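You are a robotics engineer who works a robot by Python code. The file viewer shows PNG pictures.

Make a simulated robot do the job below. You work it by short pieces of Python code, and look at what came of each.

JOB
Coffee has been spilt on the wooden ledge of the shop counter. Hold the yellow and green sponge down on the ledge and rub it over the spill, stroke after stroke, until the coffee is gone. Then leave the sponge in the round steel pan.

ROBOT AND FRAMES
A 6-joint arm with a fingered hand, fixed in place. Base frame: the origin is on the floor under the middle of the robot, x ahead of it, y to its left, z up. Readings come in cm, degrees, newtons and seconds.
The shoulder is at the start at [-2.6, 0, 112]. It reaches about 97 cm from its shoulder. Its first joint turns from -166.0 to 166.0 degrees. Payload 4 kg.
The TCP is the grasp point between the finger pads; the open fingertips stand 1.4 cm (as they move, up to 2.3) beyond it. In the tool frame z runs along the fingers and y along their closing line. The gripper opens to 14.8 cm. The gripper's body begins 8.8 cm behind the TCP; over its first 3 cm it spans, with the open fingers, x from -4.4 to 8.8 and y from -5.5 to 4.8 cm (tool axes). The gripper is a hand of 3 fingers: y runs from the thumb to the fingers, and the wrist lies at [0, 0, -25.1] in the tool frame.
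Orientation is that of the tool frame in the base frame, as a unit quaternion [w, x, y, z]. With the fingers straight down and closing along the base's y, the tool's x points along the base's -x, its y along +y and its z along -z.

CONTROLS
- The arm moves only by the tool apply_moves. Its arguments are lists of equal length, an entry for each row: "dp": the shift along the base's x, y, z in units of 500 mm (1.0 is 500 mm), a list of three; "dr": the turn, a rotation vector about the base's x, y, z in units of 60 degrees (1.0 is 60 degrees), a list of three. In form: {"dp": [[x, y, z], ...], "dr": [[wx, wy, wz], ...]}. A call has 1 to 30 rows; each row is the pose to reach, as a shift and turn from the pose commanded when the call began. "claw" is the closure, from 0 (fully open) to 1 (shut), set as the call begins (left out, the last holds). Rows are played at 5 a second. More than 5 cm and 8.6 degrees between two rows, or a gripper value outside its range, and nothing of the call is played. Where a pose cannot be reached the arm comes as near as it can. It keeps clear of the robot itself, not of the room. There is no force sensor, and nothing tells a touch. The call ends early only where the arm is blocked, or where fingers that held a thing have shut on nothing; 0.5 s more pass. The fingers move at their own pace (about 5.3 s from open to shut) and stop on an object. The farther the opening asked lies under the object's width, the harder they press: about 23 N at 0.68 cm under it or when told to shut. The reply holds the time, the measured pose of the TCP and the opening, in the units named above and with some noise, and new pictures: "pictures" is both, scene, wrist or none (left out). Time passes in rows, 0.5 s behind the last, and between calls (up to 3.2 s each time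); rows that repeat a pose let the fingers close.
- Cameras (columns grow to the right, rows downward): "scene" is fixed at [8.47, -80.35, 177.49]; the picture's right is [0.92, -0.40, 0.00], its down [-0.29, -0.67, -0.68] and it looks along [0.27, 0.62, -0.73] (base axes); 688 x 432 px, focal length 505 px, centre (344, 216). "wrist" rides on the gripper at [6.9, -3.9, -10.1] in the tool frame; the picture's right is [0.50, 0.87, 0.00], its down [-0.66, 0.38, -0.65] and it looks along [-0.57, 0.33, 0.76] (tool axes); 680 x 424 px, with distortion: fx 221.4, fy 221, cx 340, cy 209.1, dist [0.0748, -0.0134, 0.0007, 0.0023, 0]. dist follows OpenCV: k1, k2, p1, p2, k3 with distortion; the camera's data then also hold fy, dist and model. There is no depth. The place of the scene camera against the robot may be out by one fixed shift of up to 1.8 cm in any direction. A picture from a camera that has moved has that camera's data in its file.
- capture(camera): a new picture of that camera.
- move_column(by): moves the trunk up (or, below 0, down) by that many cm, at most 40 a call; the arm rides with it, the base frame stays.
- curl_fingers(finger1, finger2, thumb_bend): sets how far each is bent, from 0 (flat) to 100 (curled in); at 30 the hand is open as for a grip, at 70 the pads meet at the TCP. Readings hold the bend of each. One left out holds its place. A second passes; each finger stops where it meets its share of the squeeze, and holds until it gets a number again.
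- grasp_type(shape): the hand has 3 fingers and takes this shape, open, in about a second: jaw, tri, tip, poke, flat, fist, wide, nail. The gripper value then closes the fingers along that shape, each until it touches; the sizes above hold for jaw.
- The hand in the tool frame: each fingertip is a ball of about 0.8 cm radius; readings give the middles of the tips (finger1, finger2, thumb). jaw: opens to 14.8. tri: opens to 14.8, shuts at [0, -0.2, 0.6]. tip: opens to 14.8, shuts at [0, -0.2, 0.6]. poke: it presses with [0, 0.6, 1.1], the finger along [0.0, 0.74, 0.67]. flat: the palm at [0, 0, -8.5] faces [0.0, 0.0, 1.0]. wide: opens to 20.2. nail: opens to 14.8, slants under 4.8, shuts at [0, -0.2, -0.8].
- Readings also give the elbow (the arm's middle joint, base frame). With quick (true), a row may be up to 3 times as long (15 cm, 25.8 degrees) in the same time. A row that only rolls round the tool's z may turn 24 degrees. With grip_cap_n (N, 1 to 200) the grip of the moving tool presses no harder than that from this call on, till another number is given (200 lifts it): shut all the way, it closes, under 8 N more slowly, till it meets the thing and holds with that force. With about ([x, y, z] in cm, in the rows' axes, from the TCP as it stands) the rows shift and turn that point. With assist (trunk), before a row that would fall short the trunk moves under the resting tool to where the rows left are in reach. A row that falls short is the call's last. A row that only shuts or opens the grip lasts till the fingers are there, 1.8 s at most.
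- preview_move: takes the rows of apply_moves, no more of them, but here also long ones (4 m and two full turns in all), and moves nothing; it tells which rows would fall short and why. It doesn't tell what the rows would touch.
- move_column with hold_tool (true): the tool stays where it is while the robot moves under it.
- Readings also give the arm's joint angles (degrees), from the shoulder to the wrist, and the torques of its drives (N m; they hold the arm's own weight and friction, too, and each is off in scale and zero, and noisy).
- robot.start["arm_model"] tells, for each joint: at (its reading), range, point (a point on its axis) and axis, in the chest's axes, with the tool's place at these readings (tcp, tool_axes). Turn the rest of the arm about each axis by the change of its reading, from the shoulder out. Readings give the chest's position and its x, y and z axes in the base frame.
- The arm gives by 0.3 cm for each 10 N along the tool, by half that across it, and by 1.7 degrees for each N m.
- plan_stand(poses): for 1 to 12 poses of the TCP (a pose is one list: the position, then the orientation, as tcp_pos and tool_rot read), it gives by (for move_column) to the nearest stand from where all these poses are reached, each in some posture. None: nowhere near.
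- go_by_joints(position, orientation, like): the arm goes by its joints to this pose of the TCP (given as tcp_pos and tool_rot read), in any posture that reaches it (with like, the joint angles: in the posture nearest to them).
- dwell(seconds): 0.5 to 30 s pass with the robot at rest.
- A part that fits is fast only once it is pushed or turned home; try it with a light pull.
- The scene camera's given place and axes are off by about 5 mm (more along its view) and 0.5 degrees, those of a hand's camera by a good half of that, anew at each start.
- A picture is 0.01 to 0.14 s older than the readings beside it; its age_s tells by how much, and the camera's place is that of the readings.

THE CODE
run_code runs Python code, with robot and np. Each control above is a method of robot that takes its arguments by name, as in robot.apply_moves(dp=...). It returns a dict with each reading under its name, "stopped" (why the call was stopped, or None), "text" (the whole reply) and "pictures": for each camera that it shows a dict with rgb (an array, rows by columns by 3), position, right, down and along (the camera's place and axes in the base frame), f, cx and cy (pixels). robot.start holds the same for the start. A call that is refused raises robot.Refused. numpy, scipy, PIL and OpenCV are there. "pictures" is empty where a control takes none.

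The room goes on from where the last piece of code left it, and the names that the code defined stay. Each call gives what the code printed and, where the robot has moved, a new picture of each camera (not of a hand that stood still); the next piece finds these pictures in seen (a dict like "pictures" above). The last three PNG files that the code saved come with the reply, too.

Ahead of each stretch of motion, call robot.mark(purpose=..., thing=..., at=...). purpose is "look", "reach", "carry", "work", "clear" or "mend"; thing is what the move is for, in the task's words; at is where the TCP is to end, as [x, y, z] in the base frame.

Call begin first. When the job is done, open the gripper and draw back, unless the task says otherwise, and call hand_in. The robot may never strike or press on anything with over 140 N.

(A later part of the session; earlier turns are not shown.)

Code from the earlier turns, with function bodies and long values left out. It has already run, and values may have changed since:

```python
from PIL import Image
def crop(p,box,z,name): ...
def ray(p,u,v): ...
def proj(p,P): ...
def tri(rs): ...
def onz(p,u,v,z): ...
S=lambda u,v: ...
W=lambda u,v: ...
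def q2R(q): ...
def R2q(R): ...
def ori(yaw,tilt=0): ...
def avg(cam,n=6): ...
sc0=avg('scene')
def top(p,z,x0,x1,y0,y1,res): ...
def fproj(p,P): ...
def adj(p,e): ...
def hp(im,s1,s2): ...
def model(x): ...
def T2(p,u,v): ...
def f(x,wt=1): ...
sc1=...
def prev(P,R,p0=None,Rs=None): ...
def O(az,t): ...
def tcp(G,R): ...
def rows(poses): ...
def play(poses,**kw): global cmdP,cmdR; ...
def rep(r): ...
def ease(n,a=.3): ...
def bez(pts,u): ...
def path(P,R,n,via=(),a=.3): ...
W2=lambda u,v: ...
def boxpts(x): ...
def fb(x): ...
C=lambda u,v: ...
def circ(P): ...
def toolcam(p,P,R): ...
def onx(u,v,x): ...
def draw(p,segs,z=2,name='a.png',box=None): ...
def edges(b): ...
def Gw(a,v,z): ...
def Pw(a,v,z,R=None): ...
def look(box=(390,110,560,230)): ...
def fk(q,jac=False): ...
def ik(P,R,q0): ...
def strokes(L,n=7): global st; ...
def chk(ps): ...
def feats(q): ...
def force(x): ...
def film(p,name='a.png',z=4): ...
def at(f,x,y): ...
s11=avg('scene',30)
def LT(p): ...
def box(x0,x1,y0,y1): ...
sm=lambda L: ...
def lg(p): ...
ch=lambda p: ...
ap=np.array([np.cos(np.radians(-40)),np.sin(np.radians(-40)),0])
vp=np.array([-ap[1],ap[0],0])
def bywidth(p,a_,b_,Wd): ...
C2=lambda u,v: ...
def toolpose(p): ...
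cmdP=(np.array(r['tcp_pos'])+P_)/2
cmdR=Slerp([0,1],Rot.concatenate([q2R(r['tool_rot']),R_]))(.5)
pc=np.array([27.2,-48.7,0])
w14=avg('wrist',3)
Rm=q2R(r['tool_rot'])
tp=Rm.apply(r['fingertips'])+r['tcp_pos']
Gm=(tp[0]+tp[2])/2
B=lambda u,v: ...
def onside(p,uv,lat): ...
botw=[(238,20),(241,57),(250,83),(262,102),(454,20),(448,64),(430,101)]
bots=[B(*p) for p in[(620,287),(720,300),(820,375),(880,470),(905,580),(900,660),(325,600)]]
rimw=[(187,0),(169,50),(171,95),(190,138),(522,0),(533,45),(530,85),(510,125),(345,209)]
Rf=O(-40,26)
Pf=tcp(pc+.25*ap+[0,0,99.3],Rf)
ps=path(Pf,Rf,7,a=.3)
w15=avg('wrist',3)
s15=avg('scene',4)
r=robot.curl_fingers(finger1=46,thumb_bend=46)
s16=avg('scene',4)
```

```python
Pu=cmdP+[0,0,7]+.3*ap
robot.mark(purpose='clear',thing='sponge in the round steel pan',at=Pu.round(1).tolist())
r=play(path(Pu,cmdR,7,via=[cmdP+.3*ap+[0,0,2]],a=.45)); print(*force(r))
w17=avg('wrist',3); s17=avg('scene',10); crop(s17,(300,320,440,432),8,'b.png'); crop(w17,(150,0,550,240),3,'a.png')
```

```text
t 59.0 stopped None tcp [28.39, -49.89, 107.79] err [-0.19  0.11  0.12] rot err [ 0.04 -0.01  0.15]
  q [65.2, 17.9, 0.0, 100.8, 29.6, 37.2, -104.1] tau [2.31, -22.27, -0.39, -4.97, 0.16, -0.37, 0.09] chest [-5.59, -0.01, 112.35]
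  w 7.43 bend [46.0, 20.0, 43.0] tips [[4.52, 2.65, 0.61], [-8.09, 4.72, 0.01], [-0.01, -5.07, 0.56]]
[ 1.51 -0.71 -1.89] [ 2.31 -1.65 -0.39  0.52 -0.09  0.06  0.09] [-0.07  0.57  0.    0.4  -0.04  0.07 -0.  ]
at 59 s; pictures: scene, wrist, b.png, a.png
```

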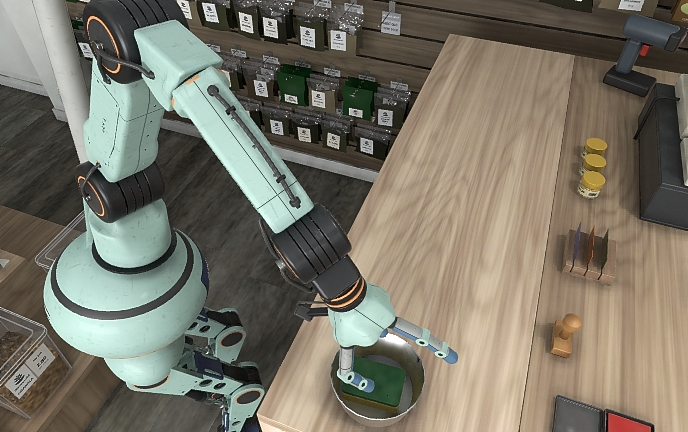

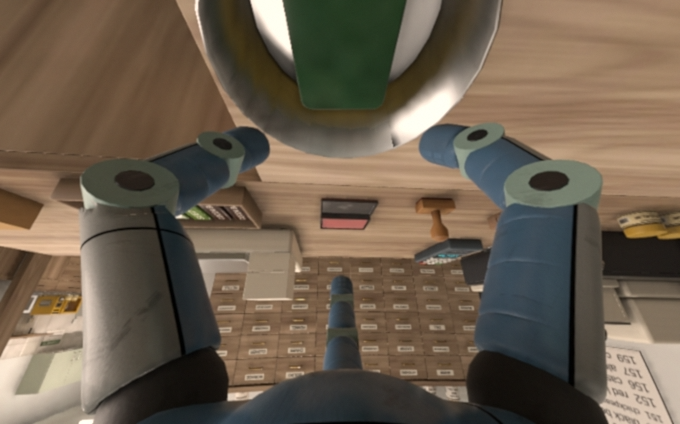

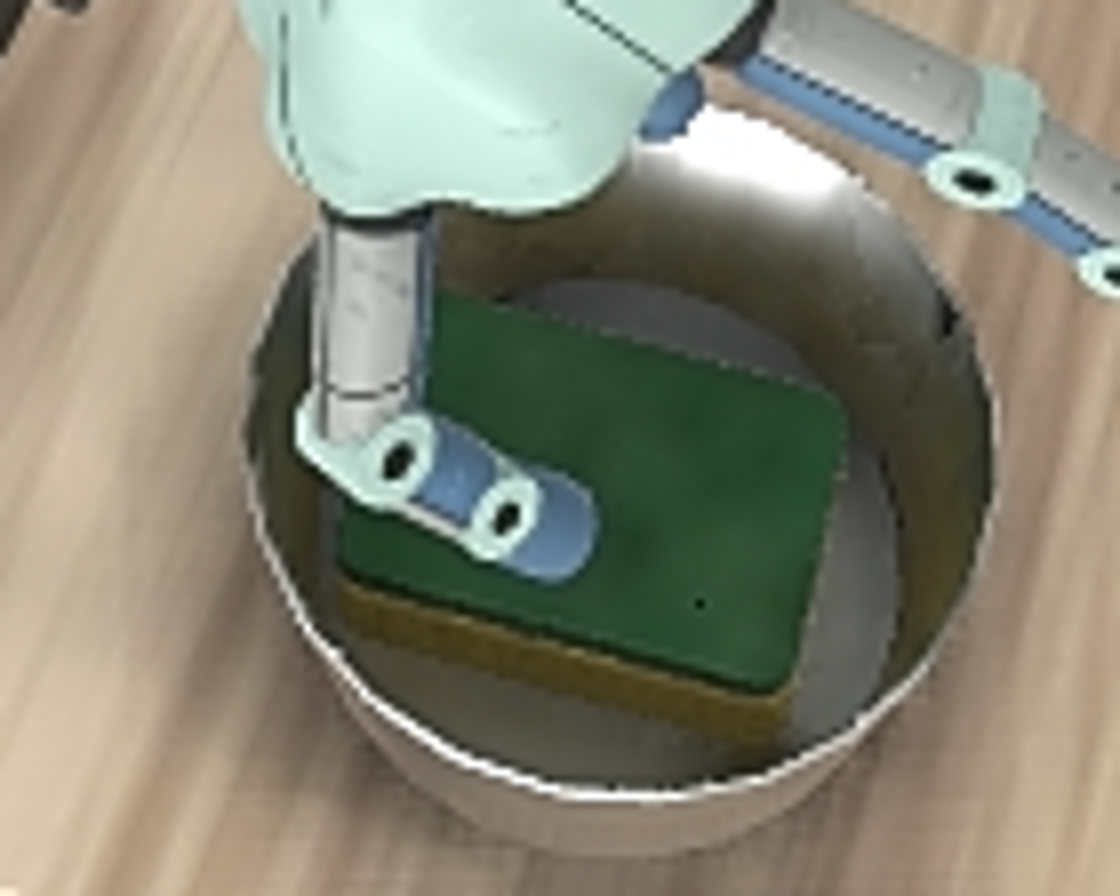

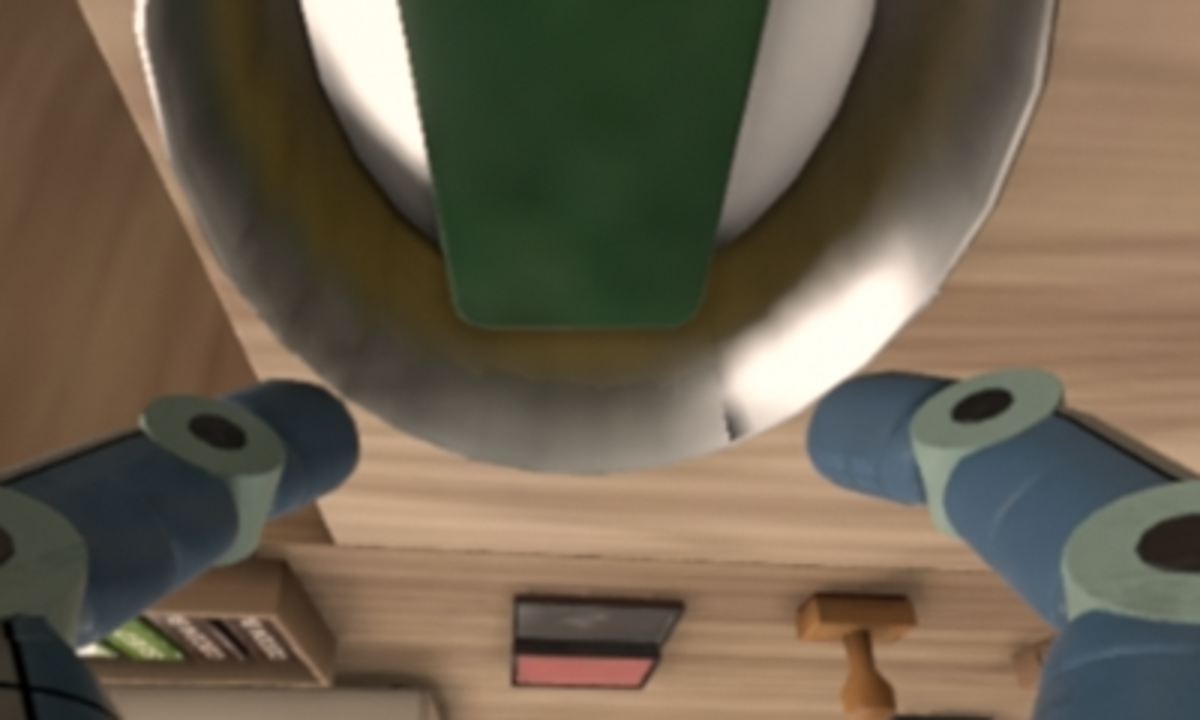

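```python
B0=lambda u,v:(280+u/8-.5,310+v/8-.5)
r0=[B0(*p) for p in[(203,450),(225,570),(300,685),(430,770),(565,799),(700,778),(835,700),(915,580),(943,460),(915,320),(850,220),(740,135),(590,107),(420,135),(300,215),(228,330)]]
r1=[B(*p) for p in[(246,430),(262,530),(310,640),(400,725),(520,784),(640,796),(760,780),(880,708),(965,590),(998,450),(975,330),(905,215),(850,170),(730,108),(290,270)]]
c0=circ(np.array([onz(sc1,*p,100.9) for p in r0])); c1=circ(np.array([onz(sc1,*p,100.9) for p in r1])); print(c0,c1,c1-c0,np.linalg.norm((c1-c0)[:2]))
m0=onz(sc1,*B0(912,362),100.3)[:2]-c0[:2]; m1=onz(sc1,*B(950,322),100.3)[:2]-c1[:2]; print(np.degrees(np.arctan2(*m0[::-1])),np.degrees(np.arctan2(*m1[::-1])))
s17=avg('scene',25)
ims=[]
for p in (sc0,s11,s17):
    c_=p['rgb'][145:185,412:452].astype(float); c_=c_/p['rgb'][120:140,440:480].mean((0,1))*160; ims.append(np.clip((c_-165)*3+140,0,255).astype(np.uint8))
Image.fromarray(np.concatenate(ims,1)).resize((1680,560),Image.BICUBIC).save('a.png')
D=(lg(s17)-lg(s11))[130:210,400:500]; D-=np.median(D,(0,1))
Image.fromarray(np.clip(D*1500+128,0,255).astype(np.uint8)).resize((1000,800),Image.BICUBIC).save('b.png')
D=(lg(s17)-lg(sc0)); D-=np.median(D,(0,1))
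Image.fromarray(np.clip(D*500+128,0,255).astype(np.uint8)).resize((1376,864),Image.BICUBIC).save('c.png')
```

```text
[ 24.14 -45.56   7.47] [ 27.27 -48.62   7.47] [ 3.13 -3.06 -0.  ] 4.3817179687459245
-9.5411205229004 -4.37482227614844
at 59 s; pictures: a.png, b.png, c.png
```

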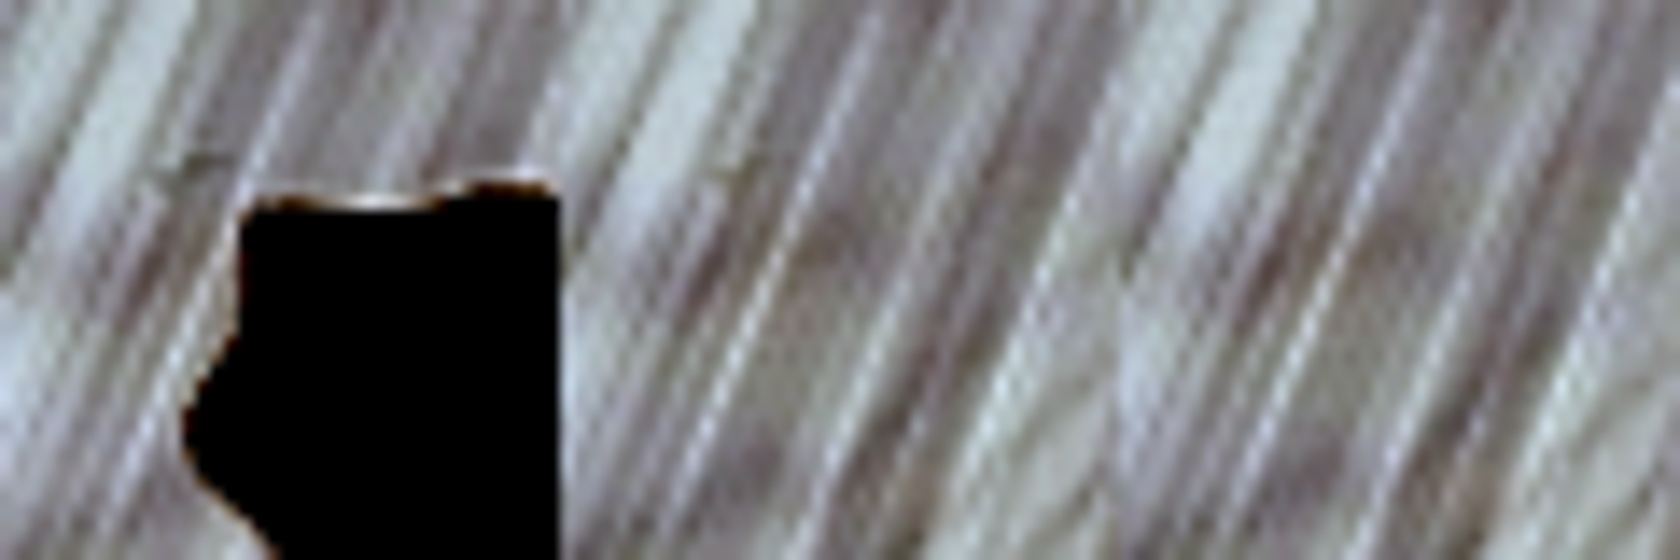

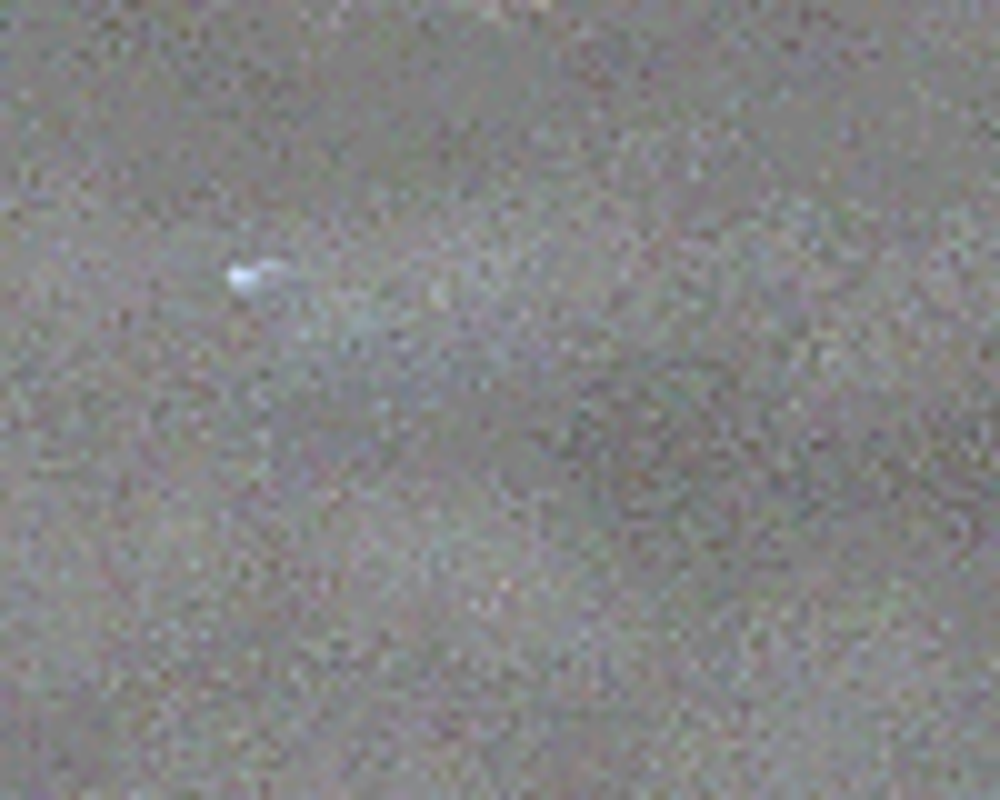

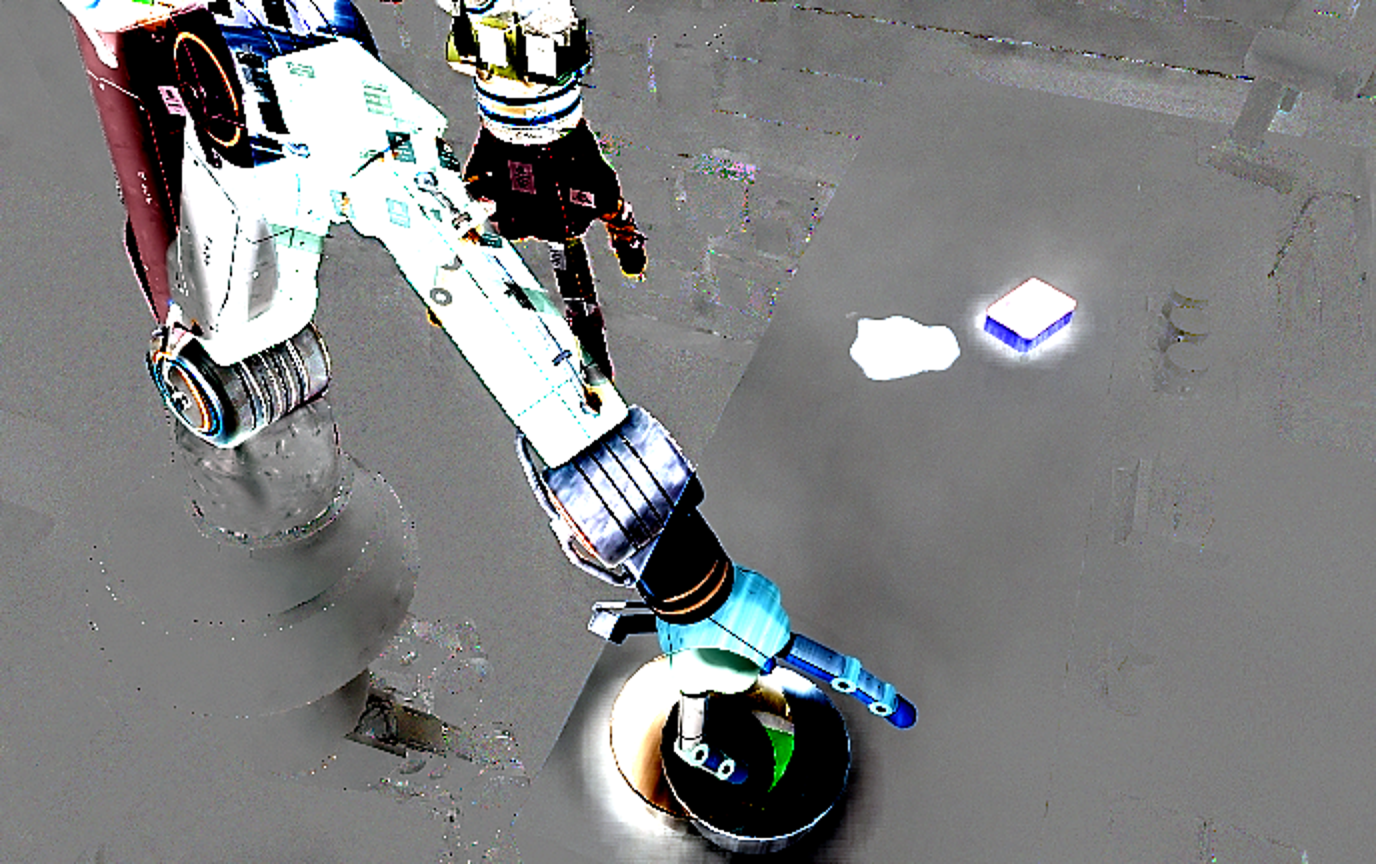

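```python
Rh=O(-35,15); Ph=np.array([25.,-38.,122.])
ps=path(Ph,Rh,10,via=[cmdP+[0,0,9]],a=.4)
if chk(ps):
    robot.mark(purpose='clear',thing='sponge in the round steel pan',at=Ph.tolist())
    r=play(ps,claw=0)
s18=avg('scene',5); crop(s18,(250,100,630,432),3,'a.png')
```

```text
qmin [  63.14   -0.2    -0.     93.32   15.09   37.92 -102.93] qmax [ 65.21  17.9    0.    99.99  28.56  66.54 -91.54] step [0.52 3.54 0.   2.05 2.51 5.05 2.12]
every row is in reach
fingertips at the last pose, as now bent (base frame): [[25.6, -32.9, 120.8], [32.4, -43.1, 124.5], [20.5, -40.2, 120.8]]
t 61.4 stopped None tcp [25.02, -37.86, 121.94] err [ 0.02  0.14 -0.06] rot err [-0.05 -0.45 -0.01]
  q [63.4, -0.4, 0.0, 97.8, 15.7, 66.1, -92.0] tau [2.33, -13.81, -0.53, -5.14, 0.22, -0.3, -0.05] chest [-5.59, 0.01, 112.35]
  w 14.72 bend [29.0, 30.0, 30.0] tips [[7.04, 4.08, 0.62], [-7.16, 4.13, 0.66], [0.01, -8.19, 0.63]]
at 61 s; pictures: scene, wrist, a.png
```

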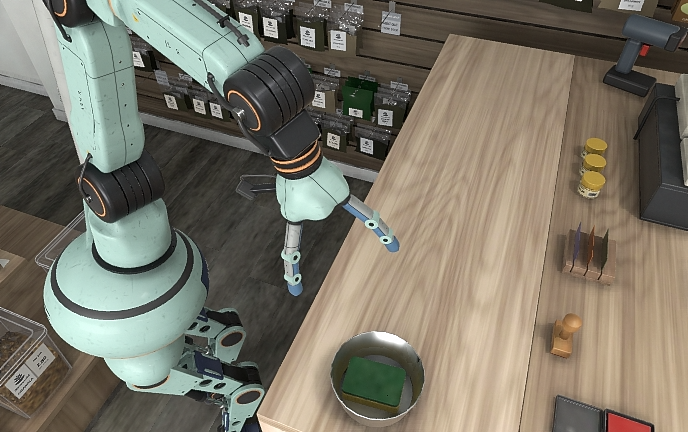

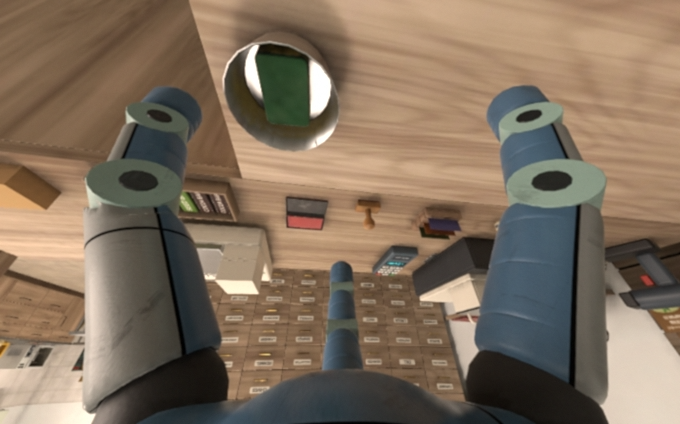

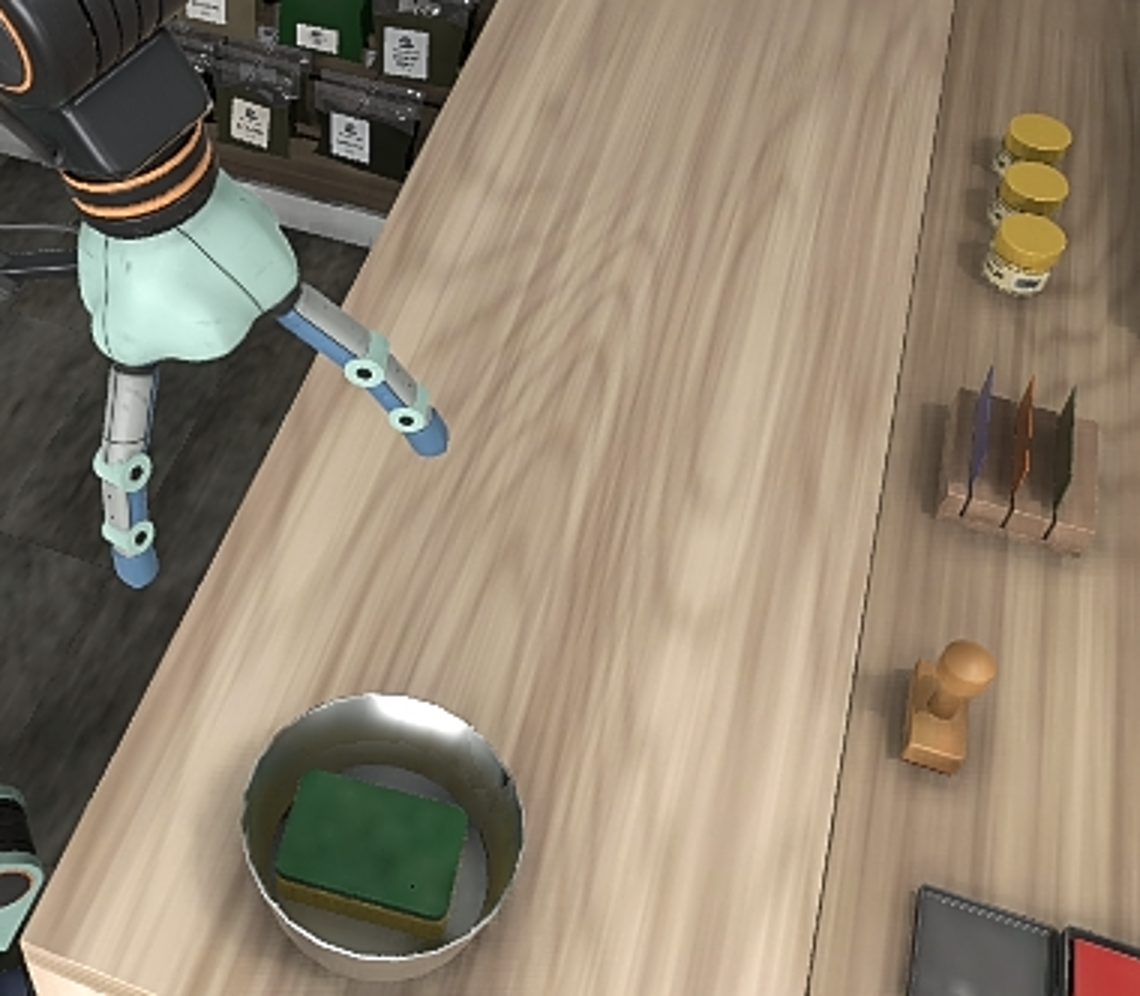

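Request:
hand_in()

```text
Handed in.
```

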